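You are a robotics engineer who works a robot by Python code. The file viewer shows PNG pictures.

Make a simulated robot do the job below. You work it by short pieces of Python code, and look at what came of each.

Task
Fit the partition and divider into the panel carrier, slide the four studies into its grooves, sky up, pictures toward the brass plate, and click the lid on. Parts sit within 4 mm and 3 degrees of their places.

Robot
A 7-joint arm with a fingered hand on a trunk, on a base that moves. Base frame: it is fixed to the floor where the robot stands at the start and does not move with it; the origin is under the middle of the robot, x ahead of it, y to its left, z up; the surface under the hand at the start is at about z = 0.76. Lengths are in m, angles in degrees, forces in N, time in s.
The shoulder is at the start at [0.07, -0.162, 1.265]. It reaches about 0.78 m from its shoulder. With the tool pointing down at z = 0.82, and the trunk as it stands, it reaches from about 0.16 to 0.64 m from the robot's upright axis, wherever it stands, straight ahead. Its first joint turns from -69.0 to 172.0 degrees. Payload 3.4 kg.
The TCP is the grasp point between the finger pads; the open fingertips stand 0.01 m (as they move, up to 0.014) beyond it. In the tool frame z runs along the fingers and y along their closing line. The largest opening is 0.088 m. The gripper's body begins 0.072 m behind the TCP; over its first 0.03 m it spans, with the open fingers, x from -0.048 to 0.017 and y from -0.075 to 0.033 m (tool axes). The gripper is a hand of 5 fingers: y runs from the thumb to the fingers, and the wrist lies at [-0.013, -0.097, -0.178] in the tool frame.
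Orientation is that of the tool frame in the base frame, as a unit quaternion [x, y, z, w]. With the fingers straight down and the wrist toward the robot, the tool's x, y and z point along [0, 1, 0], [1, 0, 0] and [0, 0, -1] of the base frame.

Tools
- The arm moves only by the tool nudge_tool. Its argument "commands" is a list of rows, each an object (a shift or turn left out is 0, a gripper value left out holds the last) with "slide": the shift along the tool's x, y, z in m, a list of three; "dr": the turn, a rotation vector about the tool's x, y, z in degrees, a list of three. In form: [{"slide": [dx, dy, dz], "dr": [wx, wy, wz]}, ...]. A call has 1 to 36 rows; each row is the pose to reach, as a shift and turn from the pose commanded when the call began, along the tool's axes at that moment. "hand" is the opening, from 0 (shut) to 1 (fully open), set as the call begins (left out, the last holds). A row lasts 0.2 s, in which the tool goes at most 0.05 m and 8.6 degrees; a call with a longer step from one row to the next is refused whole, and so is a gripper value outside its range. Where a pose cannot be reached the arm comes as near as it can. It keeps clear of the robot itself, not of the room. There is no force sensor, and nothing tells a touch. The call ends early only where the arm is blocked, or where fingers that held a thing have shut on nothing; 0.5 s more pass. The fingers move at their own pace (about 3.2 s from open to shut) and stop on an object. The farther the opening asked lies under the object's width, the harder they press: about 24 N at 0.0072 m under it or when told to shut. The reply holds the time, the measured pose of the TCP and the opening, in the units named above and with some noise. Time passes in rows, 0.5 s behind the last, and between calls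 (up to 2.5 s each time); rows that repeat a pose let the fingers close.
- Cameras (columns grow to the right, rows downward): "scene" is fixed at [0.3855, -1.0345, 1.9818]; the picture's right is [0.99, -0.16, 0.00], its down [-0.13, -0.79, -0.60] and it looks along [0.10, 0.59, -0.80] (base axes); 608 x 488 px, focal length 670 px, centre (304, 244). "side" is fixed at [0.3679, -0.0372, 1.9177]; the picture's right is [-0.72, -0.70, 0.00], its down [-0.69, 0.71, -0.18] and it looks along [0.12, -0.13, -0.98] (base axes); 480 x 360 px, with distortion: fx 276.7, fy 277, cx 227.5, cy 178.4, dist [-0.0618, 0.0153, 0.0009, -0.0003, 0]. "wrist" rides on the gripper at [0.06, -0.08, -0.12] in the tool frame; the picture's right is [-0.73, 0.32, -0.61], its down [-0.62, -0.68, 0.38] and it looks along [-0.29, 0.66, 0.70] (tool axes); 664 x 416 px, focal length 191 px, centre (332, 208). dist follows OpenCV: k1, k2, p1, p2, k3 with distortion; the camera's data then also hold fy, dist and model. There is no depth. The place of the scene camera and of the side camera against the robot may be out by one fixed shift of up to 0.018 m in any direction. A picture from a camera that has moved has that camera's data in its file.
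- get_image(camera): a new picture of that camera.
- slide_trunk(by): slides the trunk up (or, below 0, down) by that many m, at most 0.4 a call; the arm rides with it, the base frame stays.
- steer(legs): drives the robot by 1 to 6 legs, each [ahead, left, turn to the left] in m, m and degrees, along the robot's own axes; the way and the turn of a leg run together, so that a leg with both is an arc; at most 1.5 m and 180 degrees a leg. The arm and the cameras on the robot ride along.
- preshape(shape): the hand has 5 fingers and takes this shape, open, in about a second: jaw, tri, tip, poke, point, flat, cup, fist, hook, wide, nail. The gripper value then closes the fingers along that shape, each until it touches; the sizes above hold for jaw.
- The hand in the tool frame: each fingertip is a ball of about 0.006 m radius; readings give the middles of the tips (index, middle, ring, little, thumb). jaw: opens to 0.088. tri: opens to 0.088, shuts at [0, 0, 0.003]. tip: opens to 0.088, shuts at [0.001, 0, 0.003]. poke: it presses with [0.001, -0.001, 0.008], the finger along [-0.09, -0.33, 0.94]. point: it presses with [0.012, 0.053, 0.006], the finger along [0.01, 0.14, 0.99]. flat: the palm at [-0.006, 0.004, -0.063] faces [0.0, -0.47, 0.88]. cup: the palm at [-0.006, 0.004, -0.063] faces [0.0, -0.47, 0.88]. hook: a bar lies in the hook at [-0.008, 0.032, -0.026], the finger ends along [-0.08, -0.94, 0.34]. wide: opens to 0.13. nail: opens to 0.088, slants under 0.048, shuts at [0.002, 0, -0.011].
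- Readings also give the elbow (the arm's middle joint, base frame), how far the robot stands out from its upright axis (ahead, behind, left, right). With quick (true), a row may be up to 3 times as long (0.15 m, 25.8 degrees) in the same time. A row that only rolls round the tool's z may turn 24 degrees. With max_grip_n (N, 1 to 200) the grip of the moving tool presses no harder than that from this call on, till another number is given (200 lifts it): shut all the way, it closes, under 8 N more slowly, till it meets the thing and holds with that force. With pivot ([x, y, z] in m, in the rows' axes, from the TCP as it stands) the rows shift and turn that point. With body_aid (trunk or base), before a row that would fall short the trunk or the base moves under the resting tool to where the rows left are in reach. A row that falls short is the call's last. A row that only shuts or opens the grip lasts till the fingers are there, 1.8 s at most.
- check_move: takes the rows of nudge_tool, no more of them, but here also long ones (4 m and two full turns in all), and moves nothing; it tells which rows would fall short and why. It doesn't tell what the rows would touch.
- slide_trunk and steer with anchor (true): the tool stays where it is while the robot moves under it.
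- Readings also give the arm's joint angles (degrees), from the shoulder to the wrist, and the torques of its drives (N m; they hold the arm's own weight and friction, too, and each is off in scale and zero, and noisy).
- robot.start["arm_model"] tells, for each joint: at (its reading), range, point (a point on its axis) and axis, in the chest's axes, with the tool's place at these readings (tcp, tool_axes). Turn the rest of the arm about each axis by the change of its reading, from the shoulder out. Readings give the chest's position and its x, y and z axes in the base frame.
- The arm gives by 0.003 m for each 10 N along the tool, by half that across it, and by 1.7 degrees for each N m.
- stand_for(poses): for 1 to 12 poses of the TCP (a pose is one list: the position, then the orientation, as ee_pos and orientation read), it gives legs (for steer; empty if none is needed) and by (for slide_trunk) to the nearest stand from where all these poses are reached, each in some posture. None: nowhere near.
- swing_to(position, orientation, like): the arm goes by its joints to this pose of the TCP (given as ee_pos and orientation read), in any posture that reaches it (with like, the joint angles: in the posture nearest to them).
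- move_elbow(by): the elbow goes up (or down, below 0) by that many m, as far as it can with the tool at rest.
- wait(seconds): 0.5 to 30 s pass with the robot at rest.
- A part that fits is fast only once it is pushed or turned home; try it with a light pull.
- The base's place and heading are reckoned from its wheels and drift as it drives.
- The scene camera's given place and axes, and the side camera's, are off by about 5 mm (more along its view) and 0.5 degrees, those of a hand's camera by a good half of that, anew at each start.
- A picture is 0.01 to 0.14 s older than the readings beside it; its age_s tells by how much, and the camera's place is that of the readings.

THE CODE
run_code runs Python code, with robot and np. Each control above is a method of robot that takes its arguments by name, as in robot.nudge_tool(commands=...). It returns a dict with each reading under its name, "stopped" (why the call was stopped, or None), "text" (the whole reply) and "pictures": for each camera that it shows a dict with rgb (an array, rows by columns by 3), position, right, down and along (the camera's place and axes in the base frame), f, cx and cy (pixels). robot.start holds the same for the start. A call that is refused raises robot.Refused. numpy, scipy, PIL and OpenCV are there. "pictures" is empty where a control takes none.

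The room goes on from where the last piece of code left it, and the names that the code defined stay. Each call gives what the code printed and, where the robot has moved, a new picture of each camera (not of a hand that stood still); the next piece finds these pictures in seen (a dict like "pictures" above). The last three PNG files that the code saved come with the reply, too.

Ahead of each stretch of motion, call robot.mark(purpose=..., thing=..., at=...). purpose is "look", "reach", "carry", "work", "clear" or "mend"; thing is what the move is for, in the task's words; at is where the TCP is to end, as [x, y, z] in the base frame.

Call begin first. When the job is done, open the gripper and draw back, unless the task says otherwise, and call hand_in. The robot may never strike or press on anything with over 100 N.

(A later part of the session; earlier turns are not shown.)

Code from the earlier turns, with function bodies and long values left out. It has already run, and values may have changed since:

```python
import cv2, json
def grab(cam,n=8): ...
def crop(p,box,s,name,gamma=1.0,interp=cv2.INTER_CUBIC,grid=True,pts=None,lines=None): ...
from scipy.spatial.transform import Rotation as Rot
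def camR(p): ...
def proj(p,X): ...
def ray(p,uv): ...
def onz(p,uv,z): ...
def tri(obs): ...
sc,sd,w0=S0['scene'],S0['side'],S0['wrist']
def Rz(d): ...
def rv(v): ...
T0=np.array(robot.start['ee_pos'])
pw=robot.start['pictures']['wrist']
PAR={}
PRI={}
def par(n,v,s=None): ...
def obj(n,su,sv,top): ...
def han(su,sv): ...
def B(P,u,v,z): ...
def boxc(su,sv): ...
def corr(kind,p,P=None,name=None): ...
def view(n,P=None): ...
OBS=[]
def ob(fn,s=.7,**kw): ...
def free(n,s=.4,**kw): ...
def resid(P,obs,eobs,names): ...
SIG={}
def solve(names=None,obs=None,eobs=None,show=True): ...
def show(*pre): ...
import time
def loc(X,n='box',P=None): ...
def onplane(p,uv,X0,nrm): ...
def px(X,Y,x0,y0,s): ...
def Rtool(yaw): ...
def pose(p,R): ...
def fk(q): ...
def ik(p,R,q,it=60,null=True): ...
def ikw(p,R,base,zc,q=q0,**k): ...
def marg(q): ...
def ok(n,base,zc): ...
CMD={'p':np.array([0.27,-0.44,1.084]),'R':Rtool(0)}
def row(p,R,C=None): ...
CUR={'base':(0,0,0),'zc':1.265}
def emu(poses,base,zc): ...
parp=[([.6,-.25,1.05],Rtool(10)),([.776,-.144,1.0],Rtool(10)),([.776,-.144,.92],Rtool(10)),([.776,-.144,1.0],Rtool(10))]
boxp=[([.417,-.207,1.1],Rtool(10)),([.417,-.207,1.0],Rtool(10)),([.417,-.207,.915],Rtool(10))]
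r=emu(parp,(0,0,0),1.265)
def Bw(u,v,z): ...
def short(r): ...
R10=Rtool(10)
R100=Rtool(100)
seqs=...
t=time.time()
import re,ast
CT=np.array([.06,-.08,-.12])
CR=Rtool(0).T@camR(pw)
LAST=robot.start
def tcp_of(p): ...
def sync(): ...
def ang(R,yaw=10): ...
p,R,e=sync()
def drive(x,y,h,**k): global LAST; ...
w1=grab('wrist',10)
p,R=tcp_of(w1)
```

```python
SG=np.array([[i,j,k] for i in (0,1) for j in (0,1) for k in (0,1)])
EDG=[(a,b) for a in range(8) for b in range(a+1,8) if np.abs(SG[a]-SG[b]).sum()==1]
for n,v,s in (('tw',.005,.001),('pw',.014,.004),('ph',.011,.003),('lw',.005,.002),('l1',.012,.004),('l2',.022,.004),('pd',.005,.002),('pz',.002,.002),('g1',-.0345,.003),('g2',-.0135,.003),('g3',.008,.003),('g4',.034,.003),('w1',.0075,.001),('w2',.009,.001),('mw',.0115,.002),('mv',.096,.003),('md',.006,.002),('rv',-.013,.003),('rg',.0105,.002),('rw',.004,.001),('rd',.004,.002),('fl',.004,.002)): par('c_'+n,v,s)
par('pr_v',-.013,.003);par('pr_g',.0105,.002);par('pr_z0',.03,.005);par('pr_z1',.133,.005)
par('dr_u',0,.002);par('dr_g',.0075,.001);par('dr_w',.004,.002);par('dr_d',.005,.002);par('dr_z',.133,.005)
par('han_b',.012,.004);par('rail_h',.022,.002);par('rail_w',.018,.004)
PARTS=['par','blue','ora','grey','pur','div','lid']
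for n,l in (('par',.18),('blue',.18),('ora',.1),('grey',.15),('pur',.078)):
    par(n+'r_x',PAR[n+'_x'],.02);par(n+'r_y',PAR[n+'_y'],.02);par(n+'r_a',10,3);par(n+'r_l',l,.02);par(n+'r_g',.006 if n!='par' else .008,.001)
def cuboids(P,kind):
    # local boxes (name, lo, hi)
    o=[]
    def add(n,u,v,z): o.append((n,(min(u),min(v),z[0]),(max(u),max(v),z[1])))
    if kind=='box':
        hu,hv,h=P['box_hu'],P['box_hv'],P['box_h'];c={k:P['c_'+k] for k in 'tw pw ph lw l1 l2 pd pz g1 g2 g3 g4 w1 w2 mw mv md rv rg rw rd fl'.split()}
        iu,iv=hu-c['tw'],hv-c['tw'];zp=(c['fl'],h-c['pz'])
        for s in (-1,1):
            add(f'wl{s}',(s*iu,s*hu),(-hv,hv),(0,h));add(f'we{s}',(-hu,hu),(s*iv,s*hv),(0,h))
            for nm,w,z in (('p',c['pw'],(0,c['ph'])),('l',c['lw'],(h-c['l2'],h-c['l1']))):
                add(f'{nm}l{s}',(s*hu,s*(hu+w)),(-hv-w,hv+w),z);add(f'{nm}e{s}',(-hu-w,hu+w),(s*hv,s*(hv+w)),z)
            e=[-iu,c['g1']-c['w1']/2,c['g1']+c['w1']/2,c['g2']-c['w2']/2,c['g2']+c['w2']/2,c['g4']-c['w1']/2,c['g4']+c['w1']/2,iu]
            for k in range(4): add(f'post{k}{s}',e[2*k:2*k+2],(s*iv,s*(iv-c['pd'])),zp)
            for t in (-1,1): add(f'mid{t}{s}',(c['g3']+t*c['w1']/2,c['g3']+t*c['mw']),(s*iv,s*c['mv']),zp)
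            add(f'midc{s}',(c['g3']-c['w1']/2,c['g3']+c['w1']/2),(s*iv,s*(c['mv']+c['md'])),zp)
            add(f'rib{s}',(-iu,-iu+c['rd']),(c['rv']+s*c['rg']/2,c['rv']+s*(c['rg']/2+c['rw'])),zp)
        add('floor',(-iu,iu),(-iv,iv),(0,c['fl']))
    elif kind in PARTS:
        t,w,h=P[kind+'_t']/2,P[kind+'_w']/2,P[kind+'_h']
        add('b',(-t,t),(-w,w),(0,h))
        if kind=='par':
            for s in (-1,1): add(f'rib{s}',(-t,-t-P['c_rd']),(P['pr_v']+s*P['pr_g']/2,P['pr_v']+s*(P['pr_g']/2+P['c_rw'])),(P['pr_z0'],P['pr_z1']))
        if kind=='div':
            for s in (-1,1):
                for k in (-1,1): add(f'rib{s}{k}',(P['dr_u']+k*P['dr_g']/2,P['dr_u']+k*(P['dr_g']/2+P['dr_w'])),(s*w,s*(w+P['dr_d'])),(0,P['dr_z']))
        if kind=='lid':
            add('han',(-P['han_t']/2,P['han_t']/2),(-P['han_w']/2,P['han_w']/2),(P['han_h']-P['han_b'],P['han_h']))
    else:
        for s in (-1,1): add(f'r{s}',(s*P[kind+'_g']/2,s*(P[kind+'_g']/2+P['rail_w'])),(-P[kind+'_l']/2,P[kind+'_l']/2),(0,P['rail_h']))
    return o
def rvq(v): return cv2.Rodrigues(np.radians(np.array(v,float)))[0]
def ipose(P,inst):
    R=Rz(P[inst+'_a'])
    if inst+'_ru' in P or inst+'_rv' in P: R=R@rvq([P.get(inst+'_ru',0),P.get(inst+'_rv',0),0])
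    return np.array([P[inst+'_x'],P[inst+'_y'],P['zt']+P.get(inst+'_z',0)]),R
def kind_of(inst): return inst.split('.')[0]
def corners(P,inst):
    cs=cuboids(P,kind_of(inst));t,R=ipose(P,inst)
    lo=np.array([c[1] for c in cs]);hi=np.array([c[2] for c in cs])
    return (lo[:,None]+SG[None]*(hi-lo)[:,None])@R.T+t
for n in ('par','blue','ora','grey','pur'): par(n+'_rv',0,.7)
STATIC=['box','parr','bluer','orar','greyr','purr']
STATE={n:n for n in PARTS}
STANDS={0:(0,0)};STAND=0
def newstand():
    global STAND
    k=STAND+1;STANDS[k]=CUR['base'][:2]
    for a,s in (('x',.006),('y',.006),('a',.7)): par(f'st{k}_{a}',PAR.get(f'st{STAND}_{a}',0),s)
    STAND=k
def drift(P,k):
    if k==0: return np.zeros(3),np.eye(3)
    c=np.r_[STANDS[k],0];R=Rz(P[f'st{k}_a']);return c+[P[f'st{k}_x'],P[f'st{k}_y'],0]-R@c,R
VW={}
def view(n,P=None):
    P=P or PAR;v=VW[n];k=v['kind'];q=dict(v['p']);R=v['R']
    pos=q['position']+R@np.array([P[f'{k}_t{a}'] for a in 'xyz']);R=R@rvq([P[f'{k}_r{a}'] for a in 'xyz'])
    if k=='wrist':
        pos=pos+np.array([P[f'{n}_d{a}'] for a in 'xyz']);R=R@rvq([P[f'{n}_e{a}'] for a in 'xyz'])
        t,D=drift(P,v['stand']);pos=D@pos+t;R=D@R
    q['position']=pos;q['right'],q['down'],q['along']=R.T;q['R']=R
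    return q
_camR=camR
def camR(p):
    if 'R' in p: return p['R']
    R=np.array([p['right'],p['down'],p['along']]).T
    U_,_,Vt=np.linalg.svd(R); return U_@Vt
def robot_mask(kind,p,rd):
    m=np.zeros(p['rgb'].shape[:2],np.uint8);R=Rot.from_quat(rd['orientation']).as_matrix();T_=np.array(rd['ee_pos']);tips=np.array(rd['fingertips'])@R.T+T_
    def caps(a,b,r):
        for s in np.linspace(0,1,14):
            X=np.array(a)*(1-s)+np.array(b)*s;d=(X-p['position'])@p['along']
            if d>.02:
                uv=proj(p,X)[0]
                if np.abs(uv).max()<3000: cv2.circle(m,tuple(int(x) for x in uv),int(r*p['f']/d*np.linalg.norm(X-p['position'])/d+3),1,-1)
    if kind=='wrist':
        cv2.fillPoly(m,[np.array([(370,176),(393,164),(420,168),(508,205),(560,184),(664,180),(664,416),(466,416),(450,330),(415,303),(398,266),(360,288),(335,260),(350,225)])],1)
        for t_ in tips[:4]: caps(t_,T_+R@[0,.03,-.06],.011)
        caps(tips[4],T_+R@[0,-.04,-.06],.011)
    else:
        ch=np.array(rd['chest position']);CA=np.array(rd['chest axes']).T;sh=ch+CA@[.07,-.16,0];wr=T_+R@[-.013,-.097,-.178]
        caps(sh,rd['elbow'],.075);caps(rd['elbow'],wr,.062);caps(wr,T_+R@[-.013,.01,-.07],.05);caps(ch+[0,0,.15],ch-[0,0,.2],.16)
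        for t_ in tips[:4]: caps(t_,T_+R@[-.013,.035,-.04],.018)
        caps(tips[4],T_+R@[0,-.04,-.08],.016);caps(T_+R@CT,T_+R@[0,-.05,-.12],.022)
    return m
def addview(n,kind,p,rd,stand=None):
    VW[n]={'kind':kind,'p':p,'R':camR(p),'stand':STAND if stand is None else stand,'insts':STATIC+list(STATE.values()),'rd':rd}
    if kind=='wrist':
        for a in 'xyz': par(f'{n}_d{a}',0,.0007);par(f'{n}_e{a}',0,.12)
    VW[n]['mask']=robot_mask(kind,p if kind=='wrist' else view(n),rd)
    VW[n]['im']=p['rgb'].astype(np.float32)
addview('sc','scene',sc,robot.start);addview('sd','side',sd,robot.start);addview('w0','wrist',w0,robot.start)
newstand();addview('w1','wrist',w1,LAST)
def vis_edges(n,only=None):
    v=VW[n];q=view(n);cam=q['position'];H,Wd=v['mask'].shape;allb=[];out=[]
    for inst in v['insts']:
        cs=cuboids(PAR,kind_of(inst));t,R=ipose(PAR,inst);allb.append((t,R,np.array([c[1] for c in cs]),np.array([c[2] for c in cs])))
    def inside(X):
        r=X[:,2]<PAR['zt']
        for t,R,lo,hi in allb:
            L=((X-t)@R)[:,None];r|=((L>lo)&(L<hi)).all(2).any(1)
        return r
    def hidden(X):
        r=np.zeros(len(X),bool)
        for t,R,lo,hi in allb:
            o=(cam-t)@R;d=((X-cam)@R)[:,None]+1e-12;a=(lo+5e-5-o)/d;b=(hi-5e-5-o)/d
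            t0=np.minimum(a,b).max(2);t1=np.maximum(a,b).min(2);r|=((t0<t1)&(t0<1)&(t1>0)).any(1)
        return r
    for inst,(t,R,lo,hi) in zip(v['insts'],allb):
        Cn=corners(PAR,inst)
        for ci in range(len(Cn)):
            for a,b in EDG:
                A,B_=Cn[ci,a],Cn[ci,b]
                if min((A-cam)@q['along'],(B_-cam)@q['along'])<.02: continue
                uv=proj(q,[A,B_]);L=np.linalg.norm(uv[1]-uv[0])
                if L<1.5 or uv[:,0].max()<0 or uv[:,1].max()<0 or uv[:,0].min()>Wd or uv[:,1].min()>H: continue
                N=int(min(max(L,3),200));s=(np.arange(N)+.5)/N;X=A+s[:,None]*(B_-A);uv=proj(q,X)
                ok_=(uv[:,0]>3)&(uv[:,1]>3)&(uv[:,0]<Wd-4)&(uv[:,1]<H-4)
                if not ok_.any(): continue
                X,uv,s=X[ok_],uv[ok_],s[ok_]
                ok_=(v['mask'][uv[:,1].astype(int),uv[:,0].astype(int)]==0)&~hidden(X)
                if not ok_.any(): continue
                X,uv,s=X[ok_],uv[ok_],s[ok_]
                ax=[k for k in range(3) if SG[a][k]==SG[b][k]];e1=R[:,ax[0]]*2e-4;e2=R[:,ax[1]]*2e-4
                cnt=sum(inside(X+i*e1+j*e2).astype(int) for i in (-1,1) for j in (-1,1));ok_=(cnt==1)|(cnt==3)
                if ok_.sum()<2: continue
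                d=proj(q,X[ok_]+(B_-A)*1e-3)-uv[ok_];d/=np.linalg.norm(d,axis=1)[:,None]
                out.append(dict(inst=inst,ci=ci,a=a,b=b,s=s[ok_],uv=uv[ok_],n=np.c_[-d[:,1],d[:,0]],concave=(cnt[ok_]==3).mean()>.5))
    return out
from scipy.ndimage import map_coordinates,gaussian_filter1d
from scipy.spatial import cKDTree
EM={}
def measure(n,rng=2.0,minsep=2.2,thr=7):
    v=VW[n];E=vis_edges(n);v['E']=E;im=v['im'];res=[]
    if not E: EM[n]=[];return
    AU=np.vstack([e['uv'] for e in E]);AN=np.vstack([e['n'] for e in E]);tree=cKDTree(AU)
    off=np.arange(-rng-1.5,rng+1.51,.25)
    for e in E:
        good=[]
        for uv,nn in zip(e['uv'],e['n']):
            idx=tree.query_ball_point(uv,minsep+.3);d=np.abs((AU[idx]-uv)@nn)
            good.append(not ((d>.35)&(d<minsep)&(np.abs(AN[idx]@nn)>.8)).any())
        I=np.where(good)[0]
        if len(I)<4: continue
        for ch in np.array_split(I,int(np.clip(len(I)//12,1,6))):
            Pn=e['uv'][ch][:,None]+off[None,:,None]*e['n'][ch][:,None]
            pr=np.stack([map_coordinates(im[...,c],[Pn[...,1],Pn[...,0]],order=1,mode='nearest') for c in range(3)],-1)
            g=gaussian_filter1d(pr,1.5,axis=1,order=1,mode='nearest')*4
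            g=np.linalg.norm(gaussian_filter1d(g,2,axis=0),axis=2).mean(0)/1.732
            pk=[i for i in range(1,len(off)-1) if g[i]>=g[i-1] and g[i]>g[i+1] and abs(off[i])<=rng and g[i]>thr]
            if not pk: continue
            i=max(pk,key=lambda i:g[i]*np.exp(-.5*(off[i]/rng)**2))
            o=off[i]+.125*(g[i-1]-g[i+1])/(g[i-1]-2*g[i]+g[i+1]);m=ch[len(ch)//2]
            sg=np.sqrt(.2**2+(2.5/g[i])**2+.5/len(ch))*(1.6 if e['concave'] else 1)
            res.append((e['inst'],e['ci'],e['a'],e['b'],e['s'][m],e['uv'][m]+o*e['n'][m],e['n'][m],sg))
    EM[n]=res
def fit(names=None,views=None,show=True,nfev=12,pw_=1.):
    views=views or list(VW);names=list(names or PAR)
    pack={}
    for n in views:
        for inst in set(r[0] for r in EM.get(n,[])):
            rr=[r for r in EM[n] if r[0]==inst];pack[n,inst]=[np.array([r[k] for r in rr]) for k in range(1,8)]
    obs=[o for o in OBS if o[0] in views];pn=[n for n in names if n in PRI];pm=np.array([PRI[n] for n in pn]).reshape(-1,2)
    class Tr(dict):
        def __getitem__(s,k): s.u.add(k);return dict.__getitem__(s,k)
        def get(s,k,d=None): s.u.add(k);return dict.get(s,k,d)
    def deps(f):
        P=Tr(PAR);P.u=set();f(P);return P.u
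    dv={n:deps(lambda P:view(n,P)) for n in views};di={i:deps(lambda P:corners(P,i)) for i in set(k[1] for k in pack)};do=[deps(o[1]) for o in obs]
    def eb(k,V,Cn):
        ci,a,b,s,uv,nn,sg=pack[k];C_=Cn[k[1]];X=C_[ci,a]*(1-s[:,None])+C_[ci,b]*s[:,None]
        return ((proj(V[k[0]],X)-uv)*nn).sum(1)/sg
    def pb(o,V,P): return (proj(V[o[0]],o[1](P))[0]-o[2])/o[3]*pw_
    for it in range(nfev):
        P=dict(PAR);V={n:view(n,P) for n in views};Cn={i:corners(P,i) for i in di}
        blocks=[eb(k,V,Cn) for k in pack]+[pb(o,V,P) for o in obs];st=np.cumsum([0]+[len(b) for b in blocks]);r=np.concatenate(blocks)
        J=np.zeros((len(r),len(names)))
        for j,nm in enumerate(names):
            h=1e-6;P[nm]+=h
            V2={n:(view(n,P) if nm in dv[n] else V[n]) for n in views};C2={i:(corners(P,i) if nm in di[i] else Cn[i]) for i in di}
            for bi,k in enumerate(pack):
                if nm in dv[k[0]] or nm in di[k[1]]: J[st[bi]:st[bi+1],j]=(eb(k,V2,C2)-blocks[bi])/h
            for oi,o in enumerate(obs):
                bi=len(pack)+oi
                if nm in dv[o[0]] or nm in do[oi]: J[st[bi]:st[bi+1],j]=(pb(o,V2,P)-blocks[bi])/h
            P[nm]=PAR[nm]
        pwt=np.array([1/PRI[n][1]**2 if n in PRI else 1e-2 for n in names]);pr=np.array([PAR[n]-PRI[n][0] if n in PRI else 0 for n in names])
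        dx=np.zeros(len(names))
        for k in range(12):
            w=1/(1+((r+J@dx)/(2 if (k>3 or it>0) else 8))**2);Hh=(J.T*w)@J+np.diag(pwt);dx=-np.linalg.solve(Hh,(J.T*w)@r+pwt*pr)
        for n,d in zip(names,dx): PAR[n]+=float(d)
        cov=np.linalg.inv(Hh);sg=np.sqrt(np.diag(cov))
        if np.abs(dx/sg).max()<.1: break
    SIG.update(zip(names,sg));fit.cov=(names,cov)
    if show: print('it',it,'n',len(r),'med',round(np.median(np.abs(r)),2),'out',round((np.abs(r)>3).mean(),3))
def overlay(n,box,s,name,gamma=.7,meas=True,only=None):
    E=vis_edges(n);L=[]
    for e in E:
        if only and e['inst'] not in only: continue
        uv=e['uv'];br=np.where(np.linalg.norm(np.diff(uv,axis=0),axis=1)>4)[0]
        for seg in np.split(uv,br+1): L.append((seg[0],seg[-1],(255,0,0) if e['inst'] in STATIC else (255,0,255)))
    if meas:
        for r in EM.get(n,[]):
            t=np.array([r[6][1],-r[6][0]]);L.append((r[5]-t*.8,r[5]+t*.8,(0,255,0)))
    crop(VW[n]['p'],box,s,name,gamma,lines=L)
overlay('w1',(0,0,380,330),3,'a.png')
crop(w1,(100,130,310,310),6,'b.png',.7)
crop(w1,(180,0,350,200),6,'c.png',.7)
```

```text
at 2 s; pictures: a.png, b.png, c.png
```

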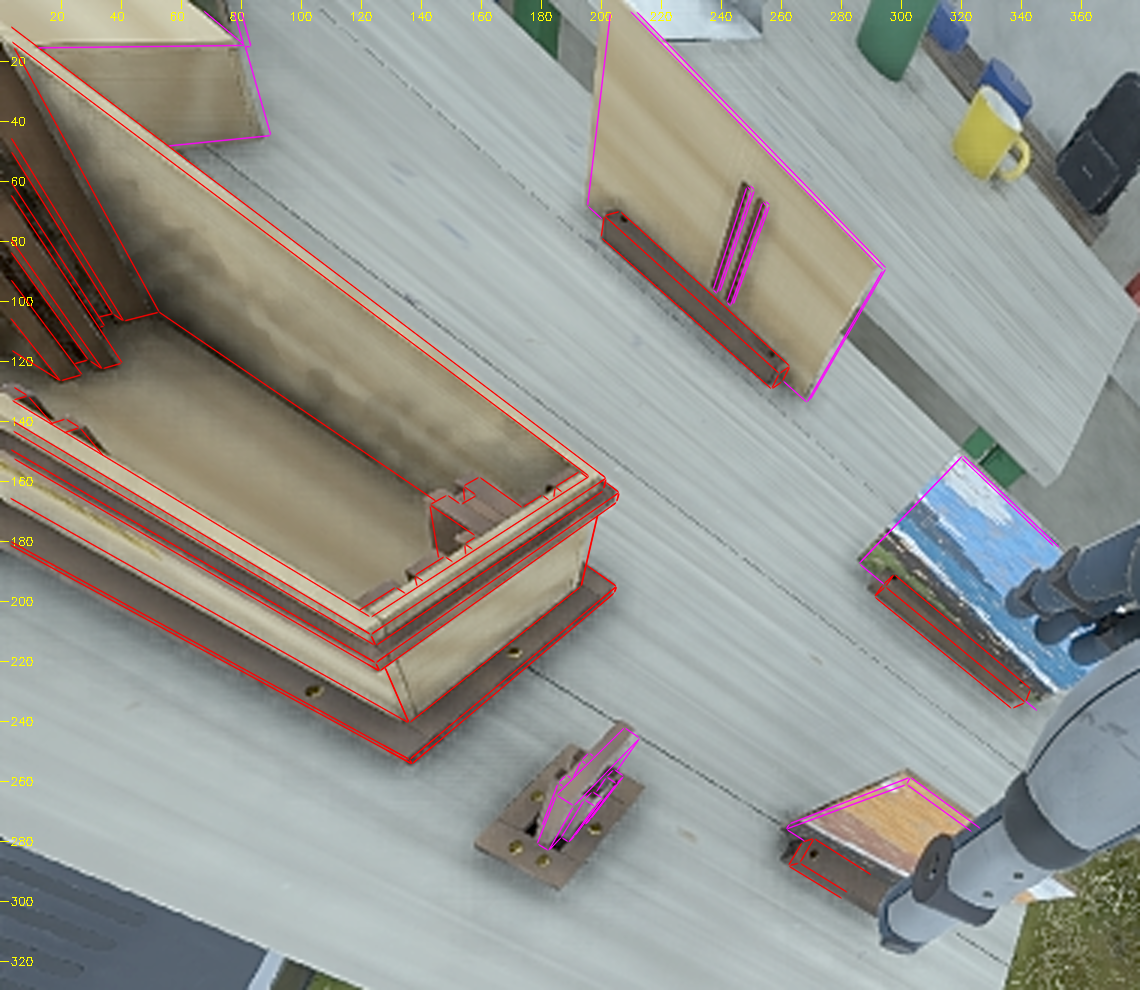

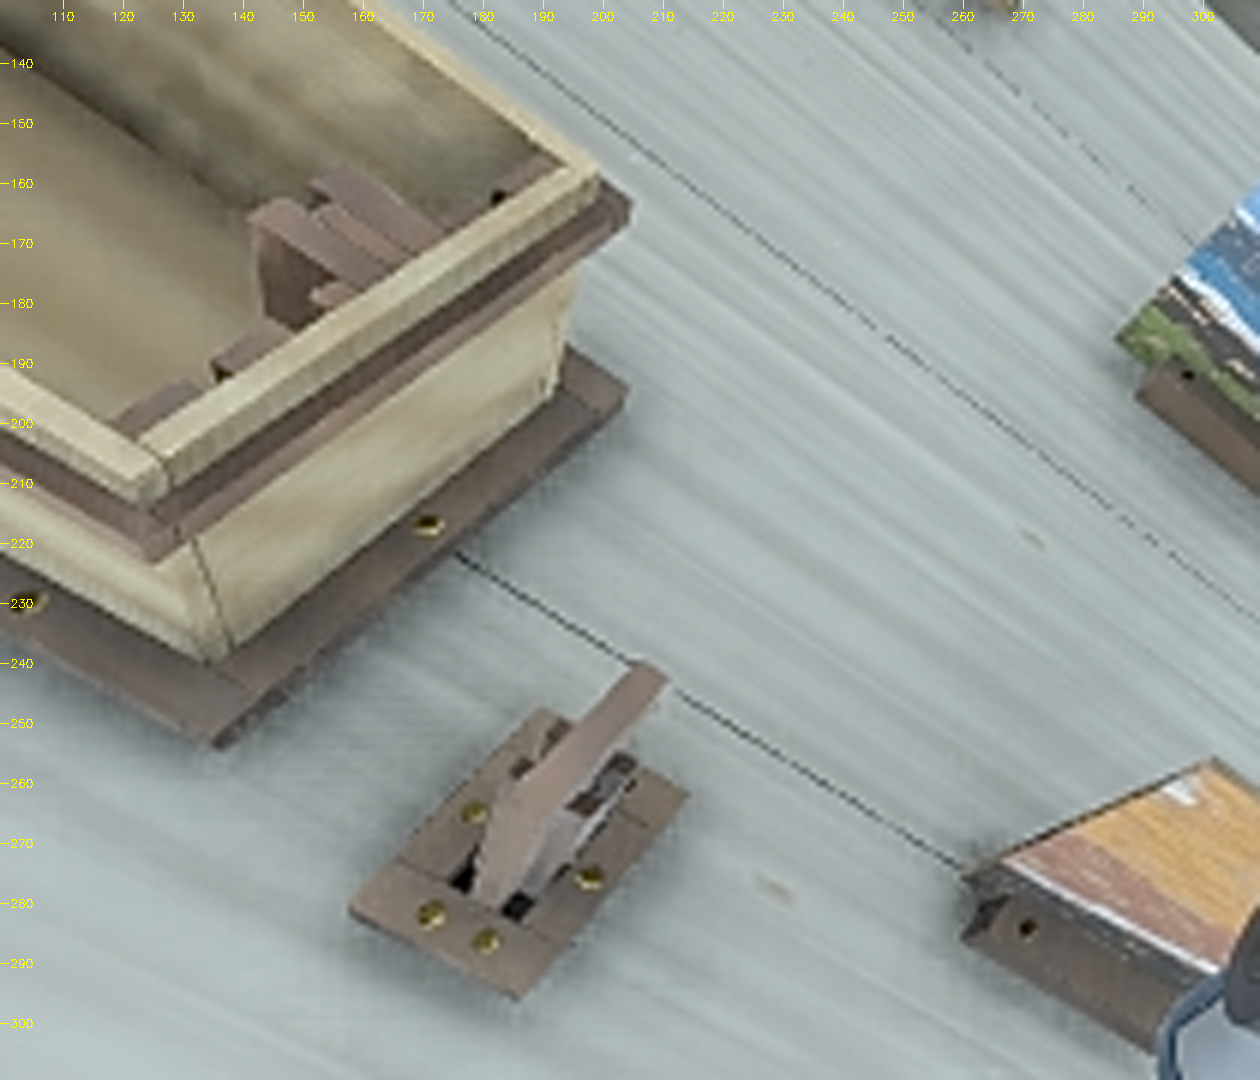

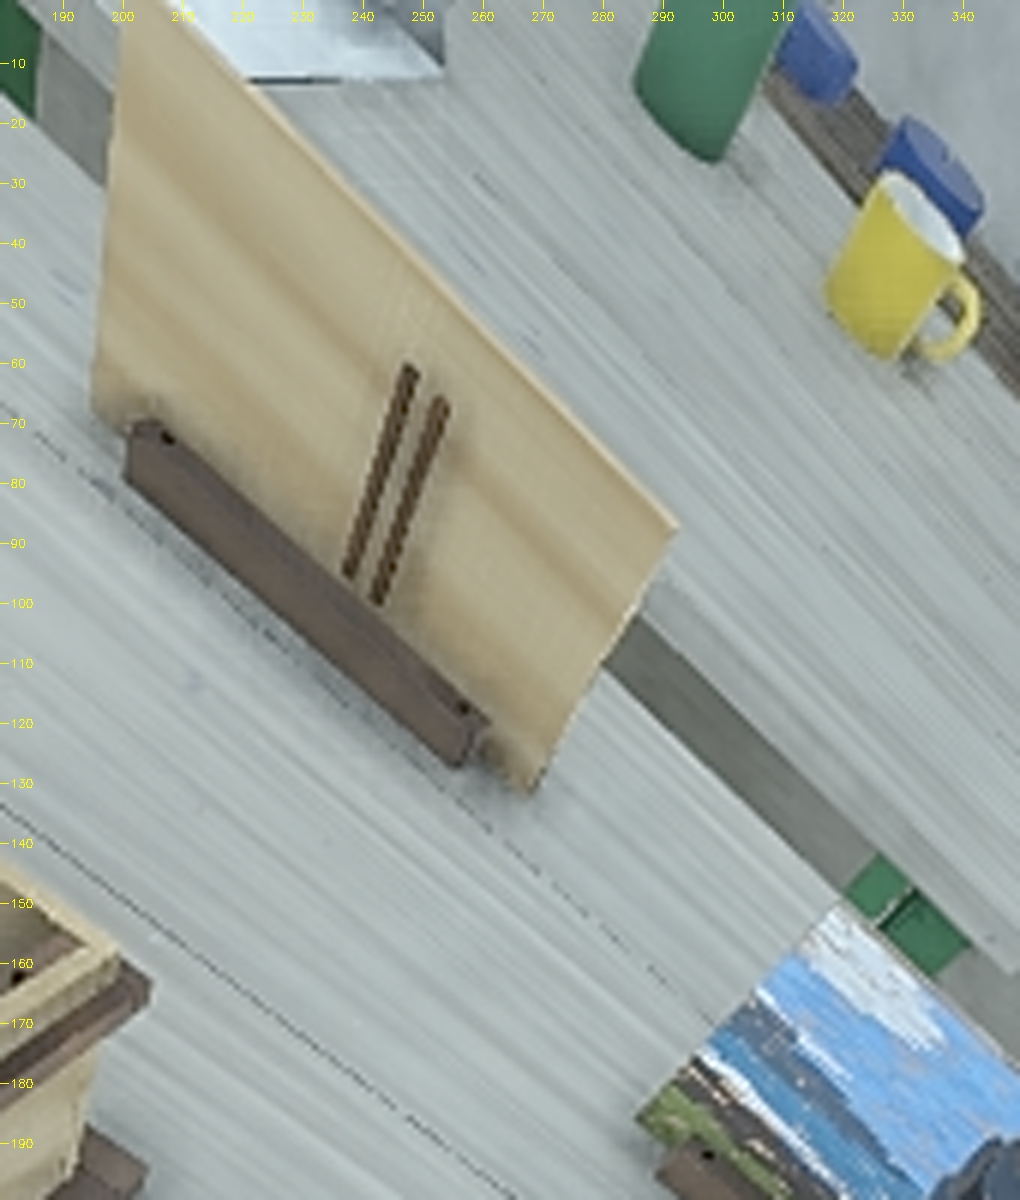

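```python
b=lambda X,Y:px(X,Y,100,130,6); c=lambda X,Y:px(X,Y,180,0,6)
free('s2',w1=(104.3,229.6));free('s3',sc=(282,316),w1=b(429,524))
free('d1',w1=b(432,915));free('d2',w1=b(486,941));free('d3',w1=b(590,877));free('d5',w0=(263.9,220.5),w1=b(474,812))
free('o1',w1=b(1027,928));free('b1',w1=b(1188,375));free('p1',w1=c(168,438));free('p2',w1=c(463,707))
ob(obj('ora',0,1,1),w1=b(1215,761));ob(obj('blue',-1,1,1),w1=c(837,900));ob(obj('par',1,-1,1),w1=c(681,525));ob(obj('par',-1,-1,0),w1=c(529,797));ob(obj('par',-1,1,0),w1=c(90,408))
ob(obj('div',1,1,1),w1=b(642,658));ob(obj('div',1,-1,1),w1=b(669,677));ob(obj('div',-1,1,1),w1=b(507,793));ob(obj('div',-1,-1,1),w1=b(541,813))
VW['tool']={'kind':'wrist','p':dict(pw,position=CT.copy()),'R':CR,'stand':0,'insts':[]}
for a in 'xyz': par(f'tool_d{a}',0,.0002);par(f'tool_e{a}',0,.06)
for tp,uv,s in zip(robot.start['fingertips'],[(339.9,200.6),(349.8,209.1),(361.3,216.1),None,(299.5,310)],[1,1,1,1,2]):
    if uv: print(proj(view('tool'),tp),uv); ob((lambda tp:lambda P:np.array(tp))(tp),s,tool=uv)
t=time.time();fit();print(time.time()-t)
def refit(views,rngs=(3,2,1.3),names=None,allviews=None):
    for rg in rngs:
        for n in views: measure(n,rg)
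        fit(names,allviews)
refit(['sc','sd','w0','w1'],(2.5,2,1.5,1.2));print(time.time()-t)
show('scene','side','wrist','st','zt','box','c_','par','pr_','blue','ora','grey','pur','div','dr_','lid','han','rail')
overlay('w0',(30,20,330,250),4,'a.png');overlay('sc',(200,40,460,390),4,'b.png');overlay('w1',(0,0,350,310),4,'c.png')
```

```text
[[340.2122 199.5034]] (339.9, 200.6)
[[349.9602 209.1442]] (349.8, 209.1)
[[360.9144 216.2396]] (361.3, 216.1)
[[303.0046 304.9178]] (299.5, 310)
it 1 n 248 med 0.29 out 0.008
0.1400744915008545
it 3 n 893 med 0.49 out 0.092
it 2 n 948 med 0.43 out 0.059
it 2 n 879 med 0.44 out 0.025
it 1 n 870 med 0.38 out 0.003
10.405487537384033
scene_tx=0.0088(0.0037) scene_rx=-0.2908(0.0705) scene_ty=0.0083(0.0022) scene_ry=-0.3286(0.1422) scene_tz=-0.0003(0.0069) scene_rz=-0.1263(0.1777)
side_tx=-0.0007(0.0046) side_rx=-0.0354(0.1953) side_ty=-0.0119(0.0042) side_ry=0.1108(0.1978) side_tz=0.0039(0.0053) side_rz=-0.1953(0.2181)
wrist_tx=-0.0006(0.0007) wrist_rx=-0.2294(0.1487) wrist_ty=-0.0008(0.0008) wrist_ry=-0.1855(0.1159) wrist_tz=0.0015(0.0018) wrist_rz=0.0834(0.1621)
st1_x=-0.0000(0.0017) st1_y=-0.0014(0.0015) st1_a=-0.4025(0.1626)
zt=0.7628(0.0034)
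box_x=0.4304(0.0023) box_y=-0.2061(0.0018) box_a=10.0618(0.2179) box_hu=0.0576(0.0004) box_hv=0.1267(0.0009) box_h=0.1447(0.0011)
c_tw=0.0057(0.0001) c_pw=0.0155(0.0002) c_ph=0.0139(0.0005) c_lw=0.0002(0.0002) c_l1=0.0145(0.0003) c_l2=0.0222(0.0004) c_pd=0.0057(0.0001) c_pz=0.0021(0.0002) c_g1=-0.0343(0.0003) c_g2=-0.0139(0.0002) c_g3=0.0085(0.0001) c_g4=0.0342(0.0003) c_w1=0.0062(0.0002) c_w2=0.0080(0.0004) c_mw=0.0115(0.0001) c_mv=0.0954(0.0007) c_md=0.0057(0.0005) c_rv=-0.0153(0.0003) c_rg=0.0097(0.0005) c_rw=0.0047(0.0005) c_rd=0.0049(0.0002) c_fl=0.0044(0.0007)
par_x=0.7829(0.0044) par_y=-0.1428(0.0028) par_a=9.9817(0.2559) par_w=0.2392(0.0017) par_h=0.1680(0.0014) par_t=0.0053(0.0004) parr_x=0.7850(0.0044) parr_y=-0.1423(0.0028) parr_a=10.1216(0.3543) parr_l=0.1809(0.0016) parr_g=0.0080(0.0010) par_rv=-1.2851(0.1961)
pr_v=-0.0130(0.0030) pr_g=0.0105(0.0020) pr_z0=0.0300(0.0050) pr_z1=0.1330(0.0050)
blue_x=0.7318(0.0040) blue_y=-0.5371(0.0023) blue_a=10.0180(0.3050) blue_w=0.2391(0.0018) blue_h=0.1743(0.0017) blue_t=0.0029(0.0009) bluer_x=0.7349(0.0040) bluer_y=-0.5308(0.0023) bluer_a=10.0786(0.3479) bluer_l=0.1826(0.0016) bluer_g=0.0060(0.0010) blue_rv=-1.2251(0.3457)
ora_x=0.5048(0.0027) ora_y=-0.5986(0.0021) ora_a=10.2630(0.4182) ora_w=0.1310(0.0014) ora_h=0.1793(0.0020) ora_t=0.0040(0.0006) orar_x=0.5039(0.0027) orar_y=-0.5993(0.0021) orar_a=6.5364(0.6258) orar_l=0.1048(0.0011) orar_g=0.0060(0.0010) ora_rv=0.0715(0.2484)
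grey_x=0.6030(0.0040) grey_y=0.2110(0.0046) grey_a=9.9770(0.4732) grey_w=0.2030(0.0022) grey_h=0.1777(0.0022) grey_t=0.0041(0.0009) greyr_x=0.5901(0.0049) greyr_y=0.1984(0.0045) greyr_a=9.0444(2.7951) greyr_l=0.1495(0.0024) greyr_g=0.0060(0.0010) grey_rv=0.5034(0.4487)
pur_x=0.3730(0.0028) pur_y=0.1090(0.0040) pur_a=10.9195(0.9046) pur_w=0.1023(0.0030) pur_h=0.1768(0.0033) pur_t=0.0036(0.0009) purr_x=0.3639(0.0028) purr_y=0.1082(0.0037) purr_a=10.4093(1.2666) purr_l=0.0791(0.0013) purr_g=0.0054(0.0009) pur_rv=-0.1542(0.4788)
div_x=0.4103(0.0020) div_y=-0.4320(0.0013) div_a=8.6234(0.8567) div_t=0.0325(0.0005) div_w=0.0075(0.0004) div_h=0.1664(0.0014)
dr_u=0.0004(0.0007) dr_g=0.0069(0.0006) dr_w=0.0040(0.0004) dr_d=0.0052(0.0019) dr_z=0.1319(0.0033)
lid_x=0.5012(0.0033) lid_y=0.1601(0.0040) lid_a=9.9074(0.2389) lid_t=0.1274(0.0009) lid_w=0.2659(0.0019) lid_h=0.0571(0.0007)
han_t=0.0148(0.0008) han_w=0.1087(0.0015) han_h=0.0886(0.0011) han_b=0.0130(0.0016)
rail_h=0.0224(0.0006) rail_w=0.0269(0.0005)
at 2 s; pictures: a.png, b.png, c.png
```

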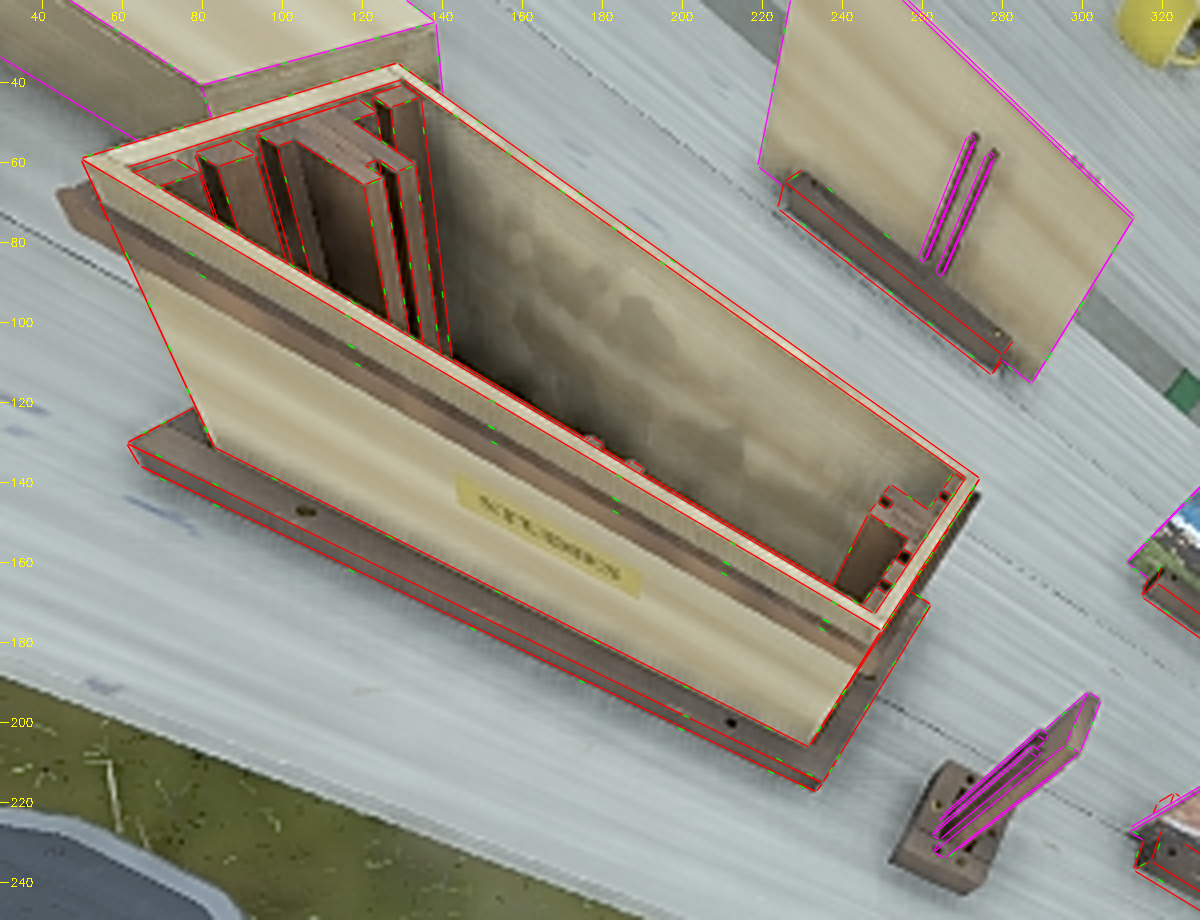

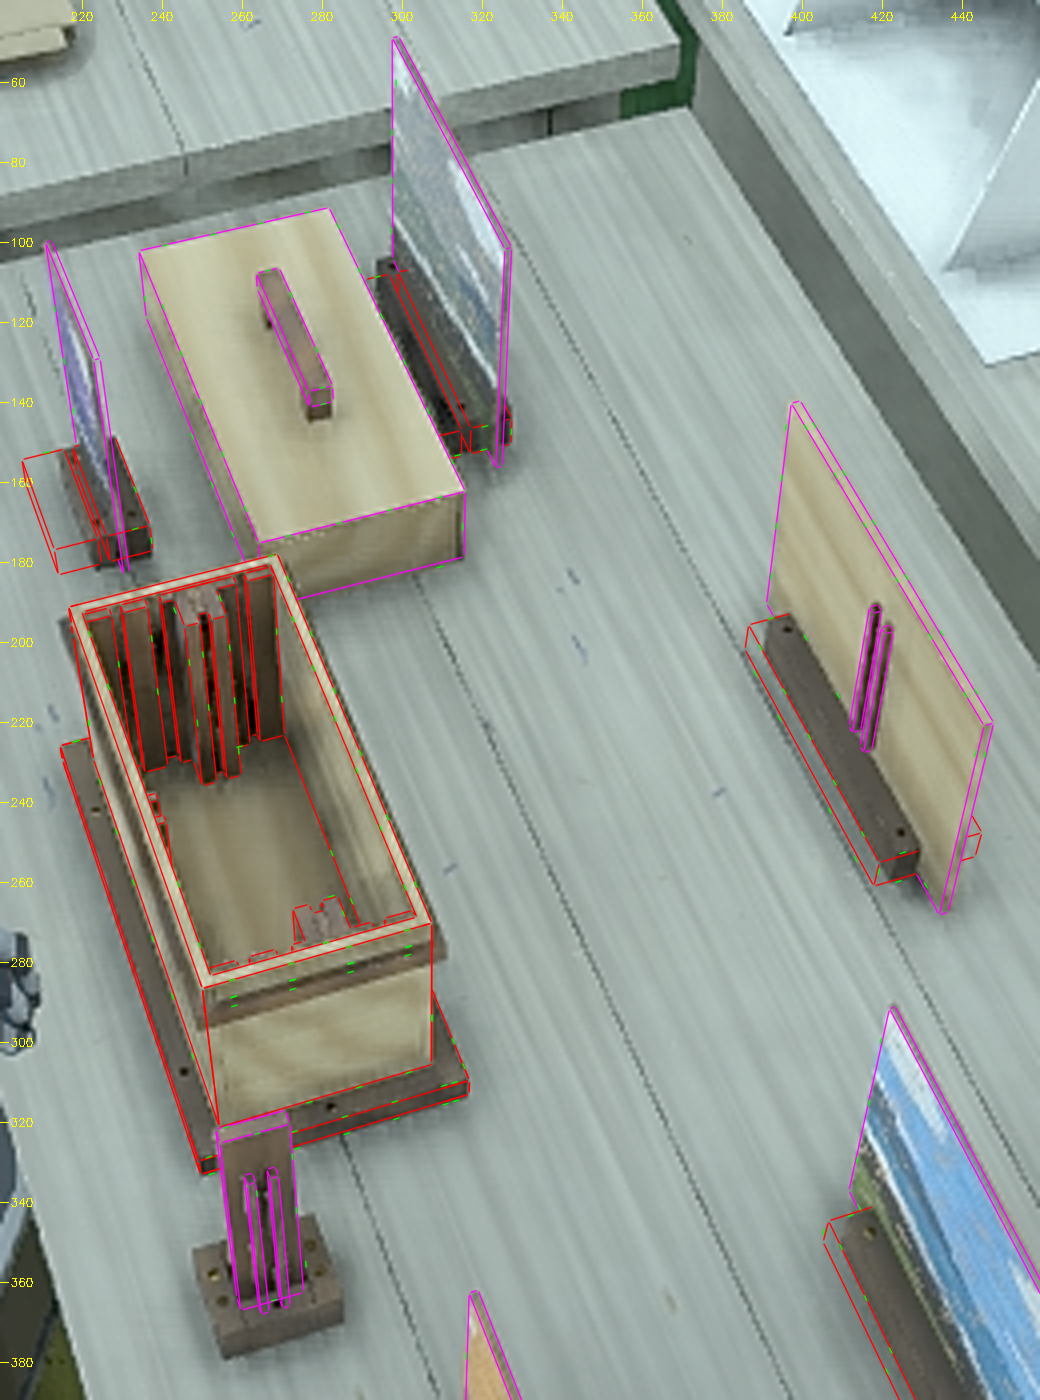

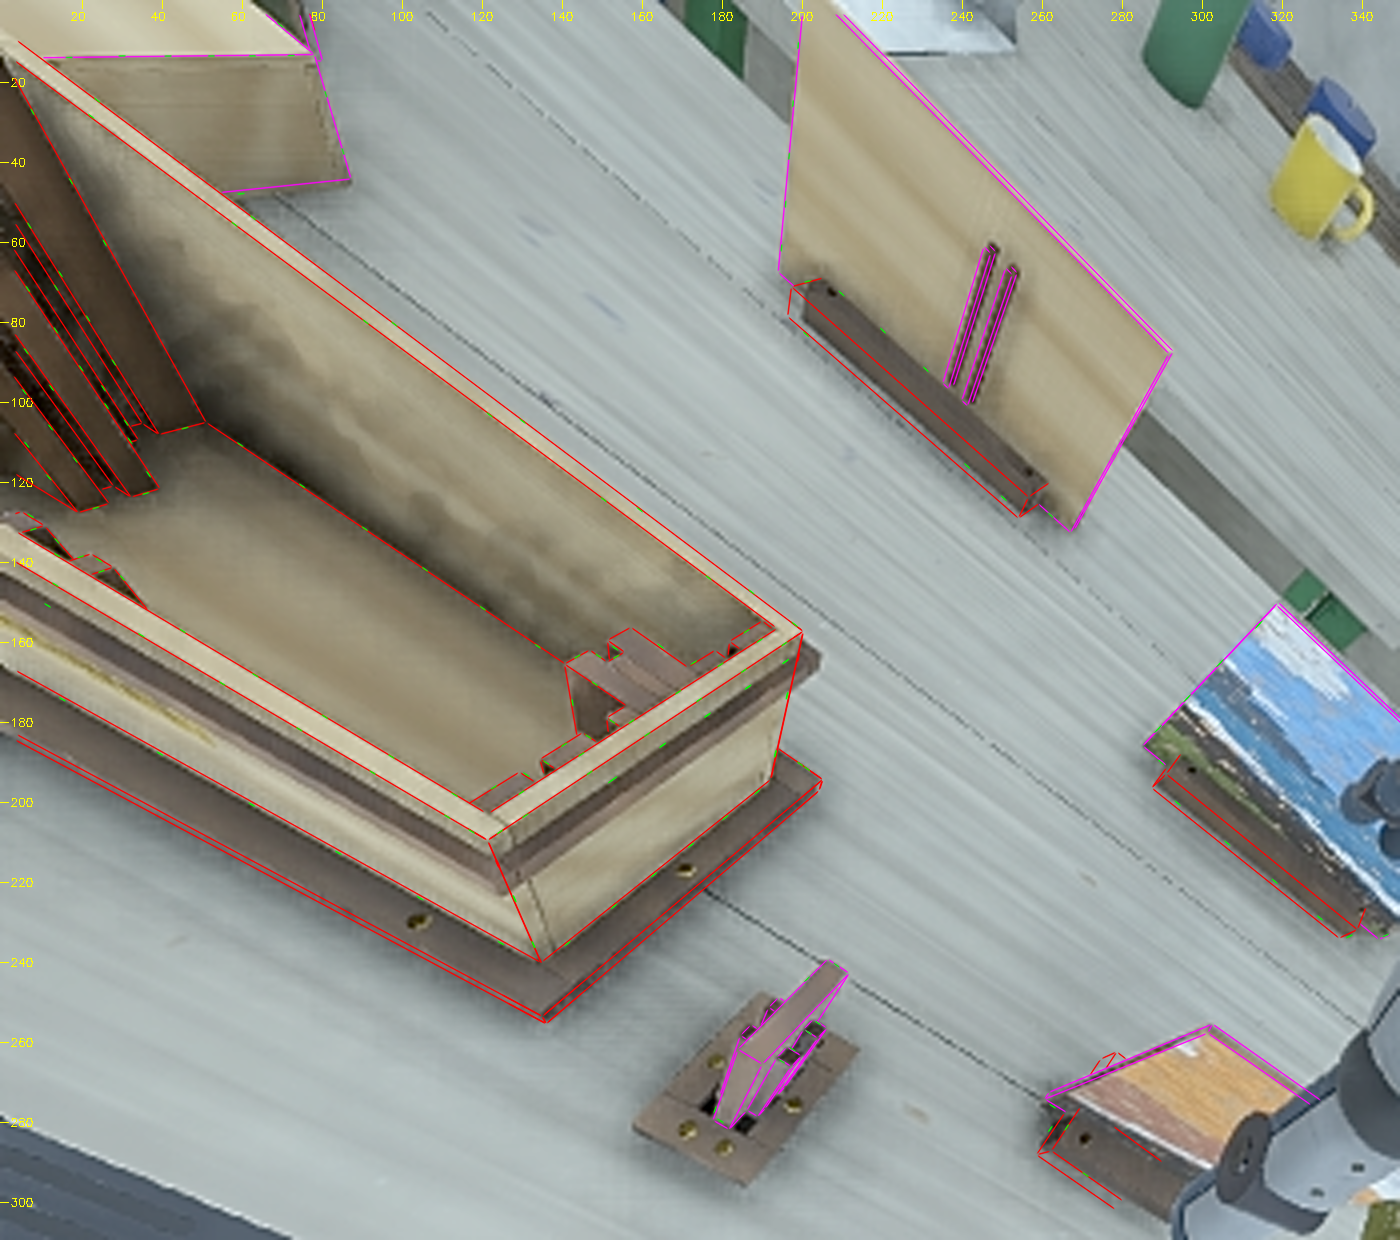

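```python
par('c_lw',.005,.0003);par('c_l1',.0145,.001);par('c_l2',.0225,.001);par('rail_w',.016,.001)
for n in ('par','blue','ora','grey','pur'):
    par(n+'r_x',PAR[n+'_x'],.002);par(n+'r_y',PAR[n+'_y'],.002);par(n+'r_a',10,.1);par(n+'r_l',PAR[n+'_w']*.75,.002)
_measure=measure
def measure(n,*a,**k):
    _measure(n,*a,**k);EM[n]=[r for r in EM[n] if r[0] not in STATIC[1:]]
OBS[:]=[o for o in OBS if not (o[0]=='tool' and o[3]==2)]
refit(['sc','sd','w0','w1'],(1.5,1.3,1.2))
show('st','zt','box','c_','par_')
def smooth_path(way,vmax=.22,wmax=35,C=None,blend=.03,nmin=2):
    # way: list of (p,R) in the robot's reported frame -> poses per row
    C=C or CMD;Ps=[C['p']]+[np.array(w[0],float) for w in way];Rs=[C['R']]+[w[1] for w in way]
    rvs=np.array([Rot.from_matrix(C['R'].T@R).as_rotvec() for R in Rs]);Ps=np.array(Ps)
    dur=np.maximum(np.maximum(np.linalg.norm(np.diff(Ps,axis=0),axis=1)/vmax,np.degrees(np.linalg.norm(np.diff(rvs,axis=0),axis=1))/wmax),1e-4)
    tt=np.r_[0,np.cumsum(dur)];s=np.linspace(0,tt[-1],1001);X=np.c_[[np.interp(s,tt,c) for c in np.c_[Ps,rvs].T]].T
    if len(way)>1 and blend>0:
        k=int(min(blend/vmax/tt[-1]*1000,450));Xp=np.r_[2*X[0]-X[k:0:-1],X,2*X[-1]-X[-2:-k-2:-1]]
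        X=np.c_[[np.convolve(c,np.ones(2*k+1)/(2*k+1),'valid') for c in Xp.T]].T
    N=int(np.clip(np.ceil(tt[-1]/.2)+2,nmin,36)) if tt[-1]>.15 else nmin
    w=np.minimum(np.minimum(np.arange(1,N+1),np.arange(N,0,-1))/3,1);f=np.cumsum(w)/w.sum()
    return [(x[:3],C['R']@Rot.from_rotvec(x[3:]).as_matrix()) for x in X[np.round(f*1000).astype(int)]]
def w2r(p,R):
    t,D=drift(PAR,STAND);return D.T@(np.array(p,float)-t),D.T@R
def r2w(p,R):
    t,D=drift(PAR,STAND);return D@np.array(p,float)+t,D@R
def cmdw(): return r2w(CMD['p'],CMD['R'])
LOG=[]
def status(r):
    R=Rot.from_quat(r['orientation']).as_matrix()
    print('t',r['t'],'stopped',r['stopped'],'ee',r['ee_pos'],'err mm',np.round((np.array(r['ee_pos'])-CMD['p'])*1e3,1),'ang',np.round(ang(R),2),'width',r['width'],'\n q',r['joint angles'],'tq',r['joint torques'],'\n tips',r['fingertips'])
    ex=[l for l in r['text'].split('\n') if l.split(':')[0] not in r]
    if ex: print(' ',ex)
def go(way,hand=None,hold=0,dry=False,force=False,grip=None,**k):
    global LAST
    path=smooth_path([w2r(*w) for w in way],**k) if way else [(CMD['p'],CMD['R'])]
    rows=[row(*x) for x in path];rows+=[rows[-1]]*hold
    if way:
        chk=robot.check_move(commands=rows)['text'].split('\n')[0]
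        if dry or ('every row' not in chk and not force):
            print('NOT MOVED',len(rows),chk)
            if dry: return
            raise RuntimeError('out of reach')
    kw={}
    if hand is not None: kw['hand']=float(hand)
    if grip is not None: kw['max_grip_n']=grip
    LAST=robot.nudge_tool(commands=rows,**kw)
    if LAST['stopped']: CMD['p'],CMD['R'],_=sync()
    else: CMD['p'],CMD['R']=path[-1]
    CUR['zc']=LAST['chest position'][2];LOG.append((dict(CMD),{k:v for k,v in LAST.items() if k!='pictures'}));status(LAST)
    return LAST
def mark(purpose,thing,p): robot.mark(purpose=purpose,thing=thing,at=[round(float(x),4) for x in w2r(p,np.eye(3))[0]])
def part_pt(inst,u,v,z):
    t,R=ipose(PAR,inst);return t+R@np.array([u,v,z])
g=part_pt('par',0,.004,PAR['par_h']-.012);print(g)
mark('reach','partition',g)
go([(g+[-.05,-.05,.075],R10),(g+[0,0,.045],R10)],hand=.4,vmax=.2)
addview('w2','wrist',grab('wrist',10),LAST)
p,R,e=sync();print(p,ang(R),CMD['p'],ang(CMD['R']),tcp_of(VW['w2']['p'])[0],ang(tcp_of(VW['w2']['p'])[1]))
overlay('w2',(0,0,500,416),2,'a.png')
```

```text
it 3 n 781 med 0.38 out 0.01
it 1 n 817 med 0.36 out 0.01
it 1 n 823 med 0.36 out 0.007
st1_x=-0.0011(0.0018) st1_y=-0.0006(0.0015) st1_a=-0.3866(0.1629)
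zt=0.7662(0.0039)
box_x=0.4269(0.0029) box_y=-0.2065(0.0020) box_a=10.0428(0.2297) box_hu=0.0572(0.0004) box_hv=0.1257(0.0010) box_h=0.1453(0.0012)
c_tw=0.0058(0.0001) c_pw=0.0150(0.0002) c_ph=0.0160(0.0005) c_lw=0.0056(0.0001) c_l1=0.0139(0.0002) c_l2=0.0269(0.0003) c_pd=0.0057(0.0001) c_pz=0.0021(0.0002) c_g1=-0.0340(0.0004) c_g2=-0.0137(0.0003) c_g3=0.0084(0.0001) c_g4=0.0340(0.0003) c_w1=0.0061(0.0002) c_w2=0.0079(0.0004) c_mw=0.0114(0.0001) c_mv=0.0946(0.0007) c_md=0.0058(0.0005) c_rv=-0.0155(0.0003) c_rg=0.0099(0.0005) c_rw=0.0043(0.0005) c_rd=0.0049(0.0002) c_fl=0.0062(0.0007)
par_x=0.7773(0.0051) par_y=-0.1436(0.0030) par_a=10.0300(0.2705) par_w=0.2375(0.0018) par_h=0.1677(0.0016) par_t=0.0053(0.0004) par_rv=-1.5328(0.1937)
[ 0.7725 -0.1404  0.9218]
t 6.1 stopped None ee [0.7749, -0.1363, 0.966] err mm [ 1.2 -1.1 -0.8] ang [0.   0.   0.39] width 0.0358 
 q [70.5, 28.9, -78.9, 67.0, 47.9, -56.5, 46.2] tq [17.33, 1.51, 3.91, 1.16, -0.4, 0.27, 0.04] 
 tips [[0.005, 0.0227, 0.0032], [-0.0088, 0.0228, 0.0032], [-0.0235, 0.0237, -0.0001], [-0.0345, 0.0267, -0.0101], [0.0002, -0.024, 0.002]]
[ 0.7739 -0.1352  0.9665] [0.0048 0.0011 0.3911] [ 0.7737 -0.1352  0.9668] [0.     0.     0.3866] [ 0.7735 -0.1362  0.9653] [0.1635 0.1394 0.4819]
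at 6 s; pictures: scene, wrist, side, a.png
```

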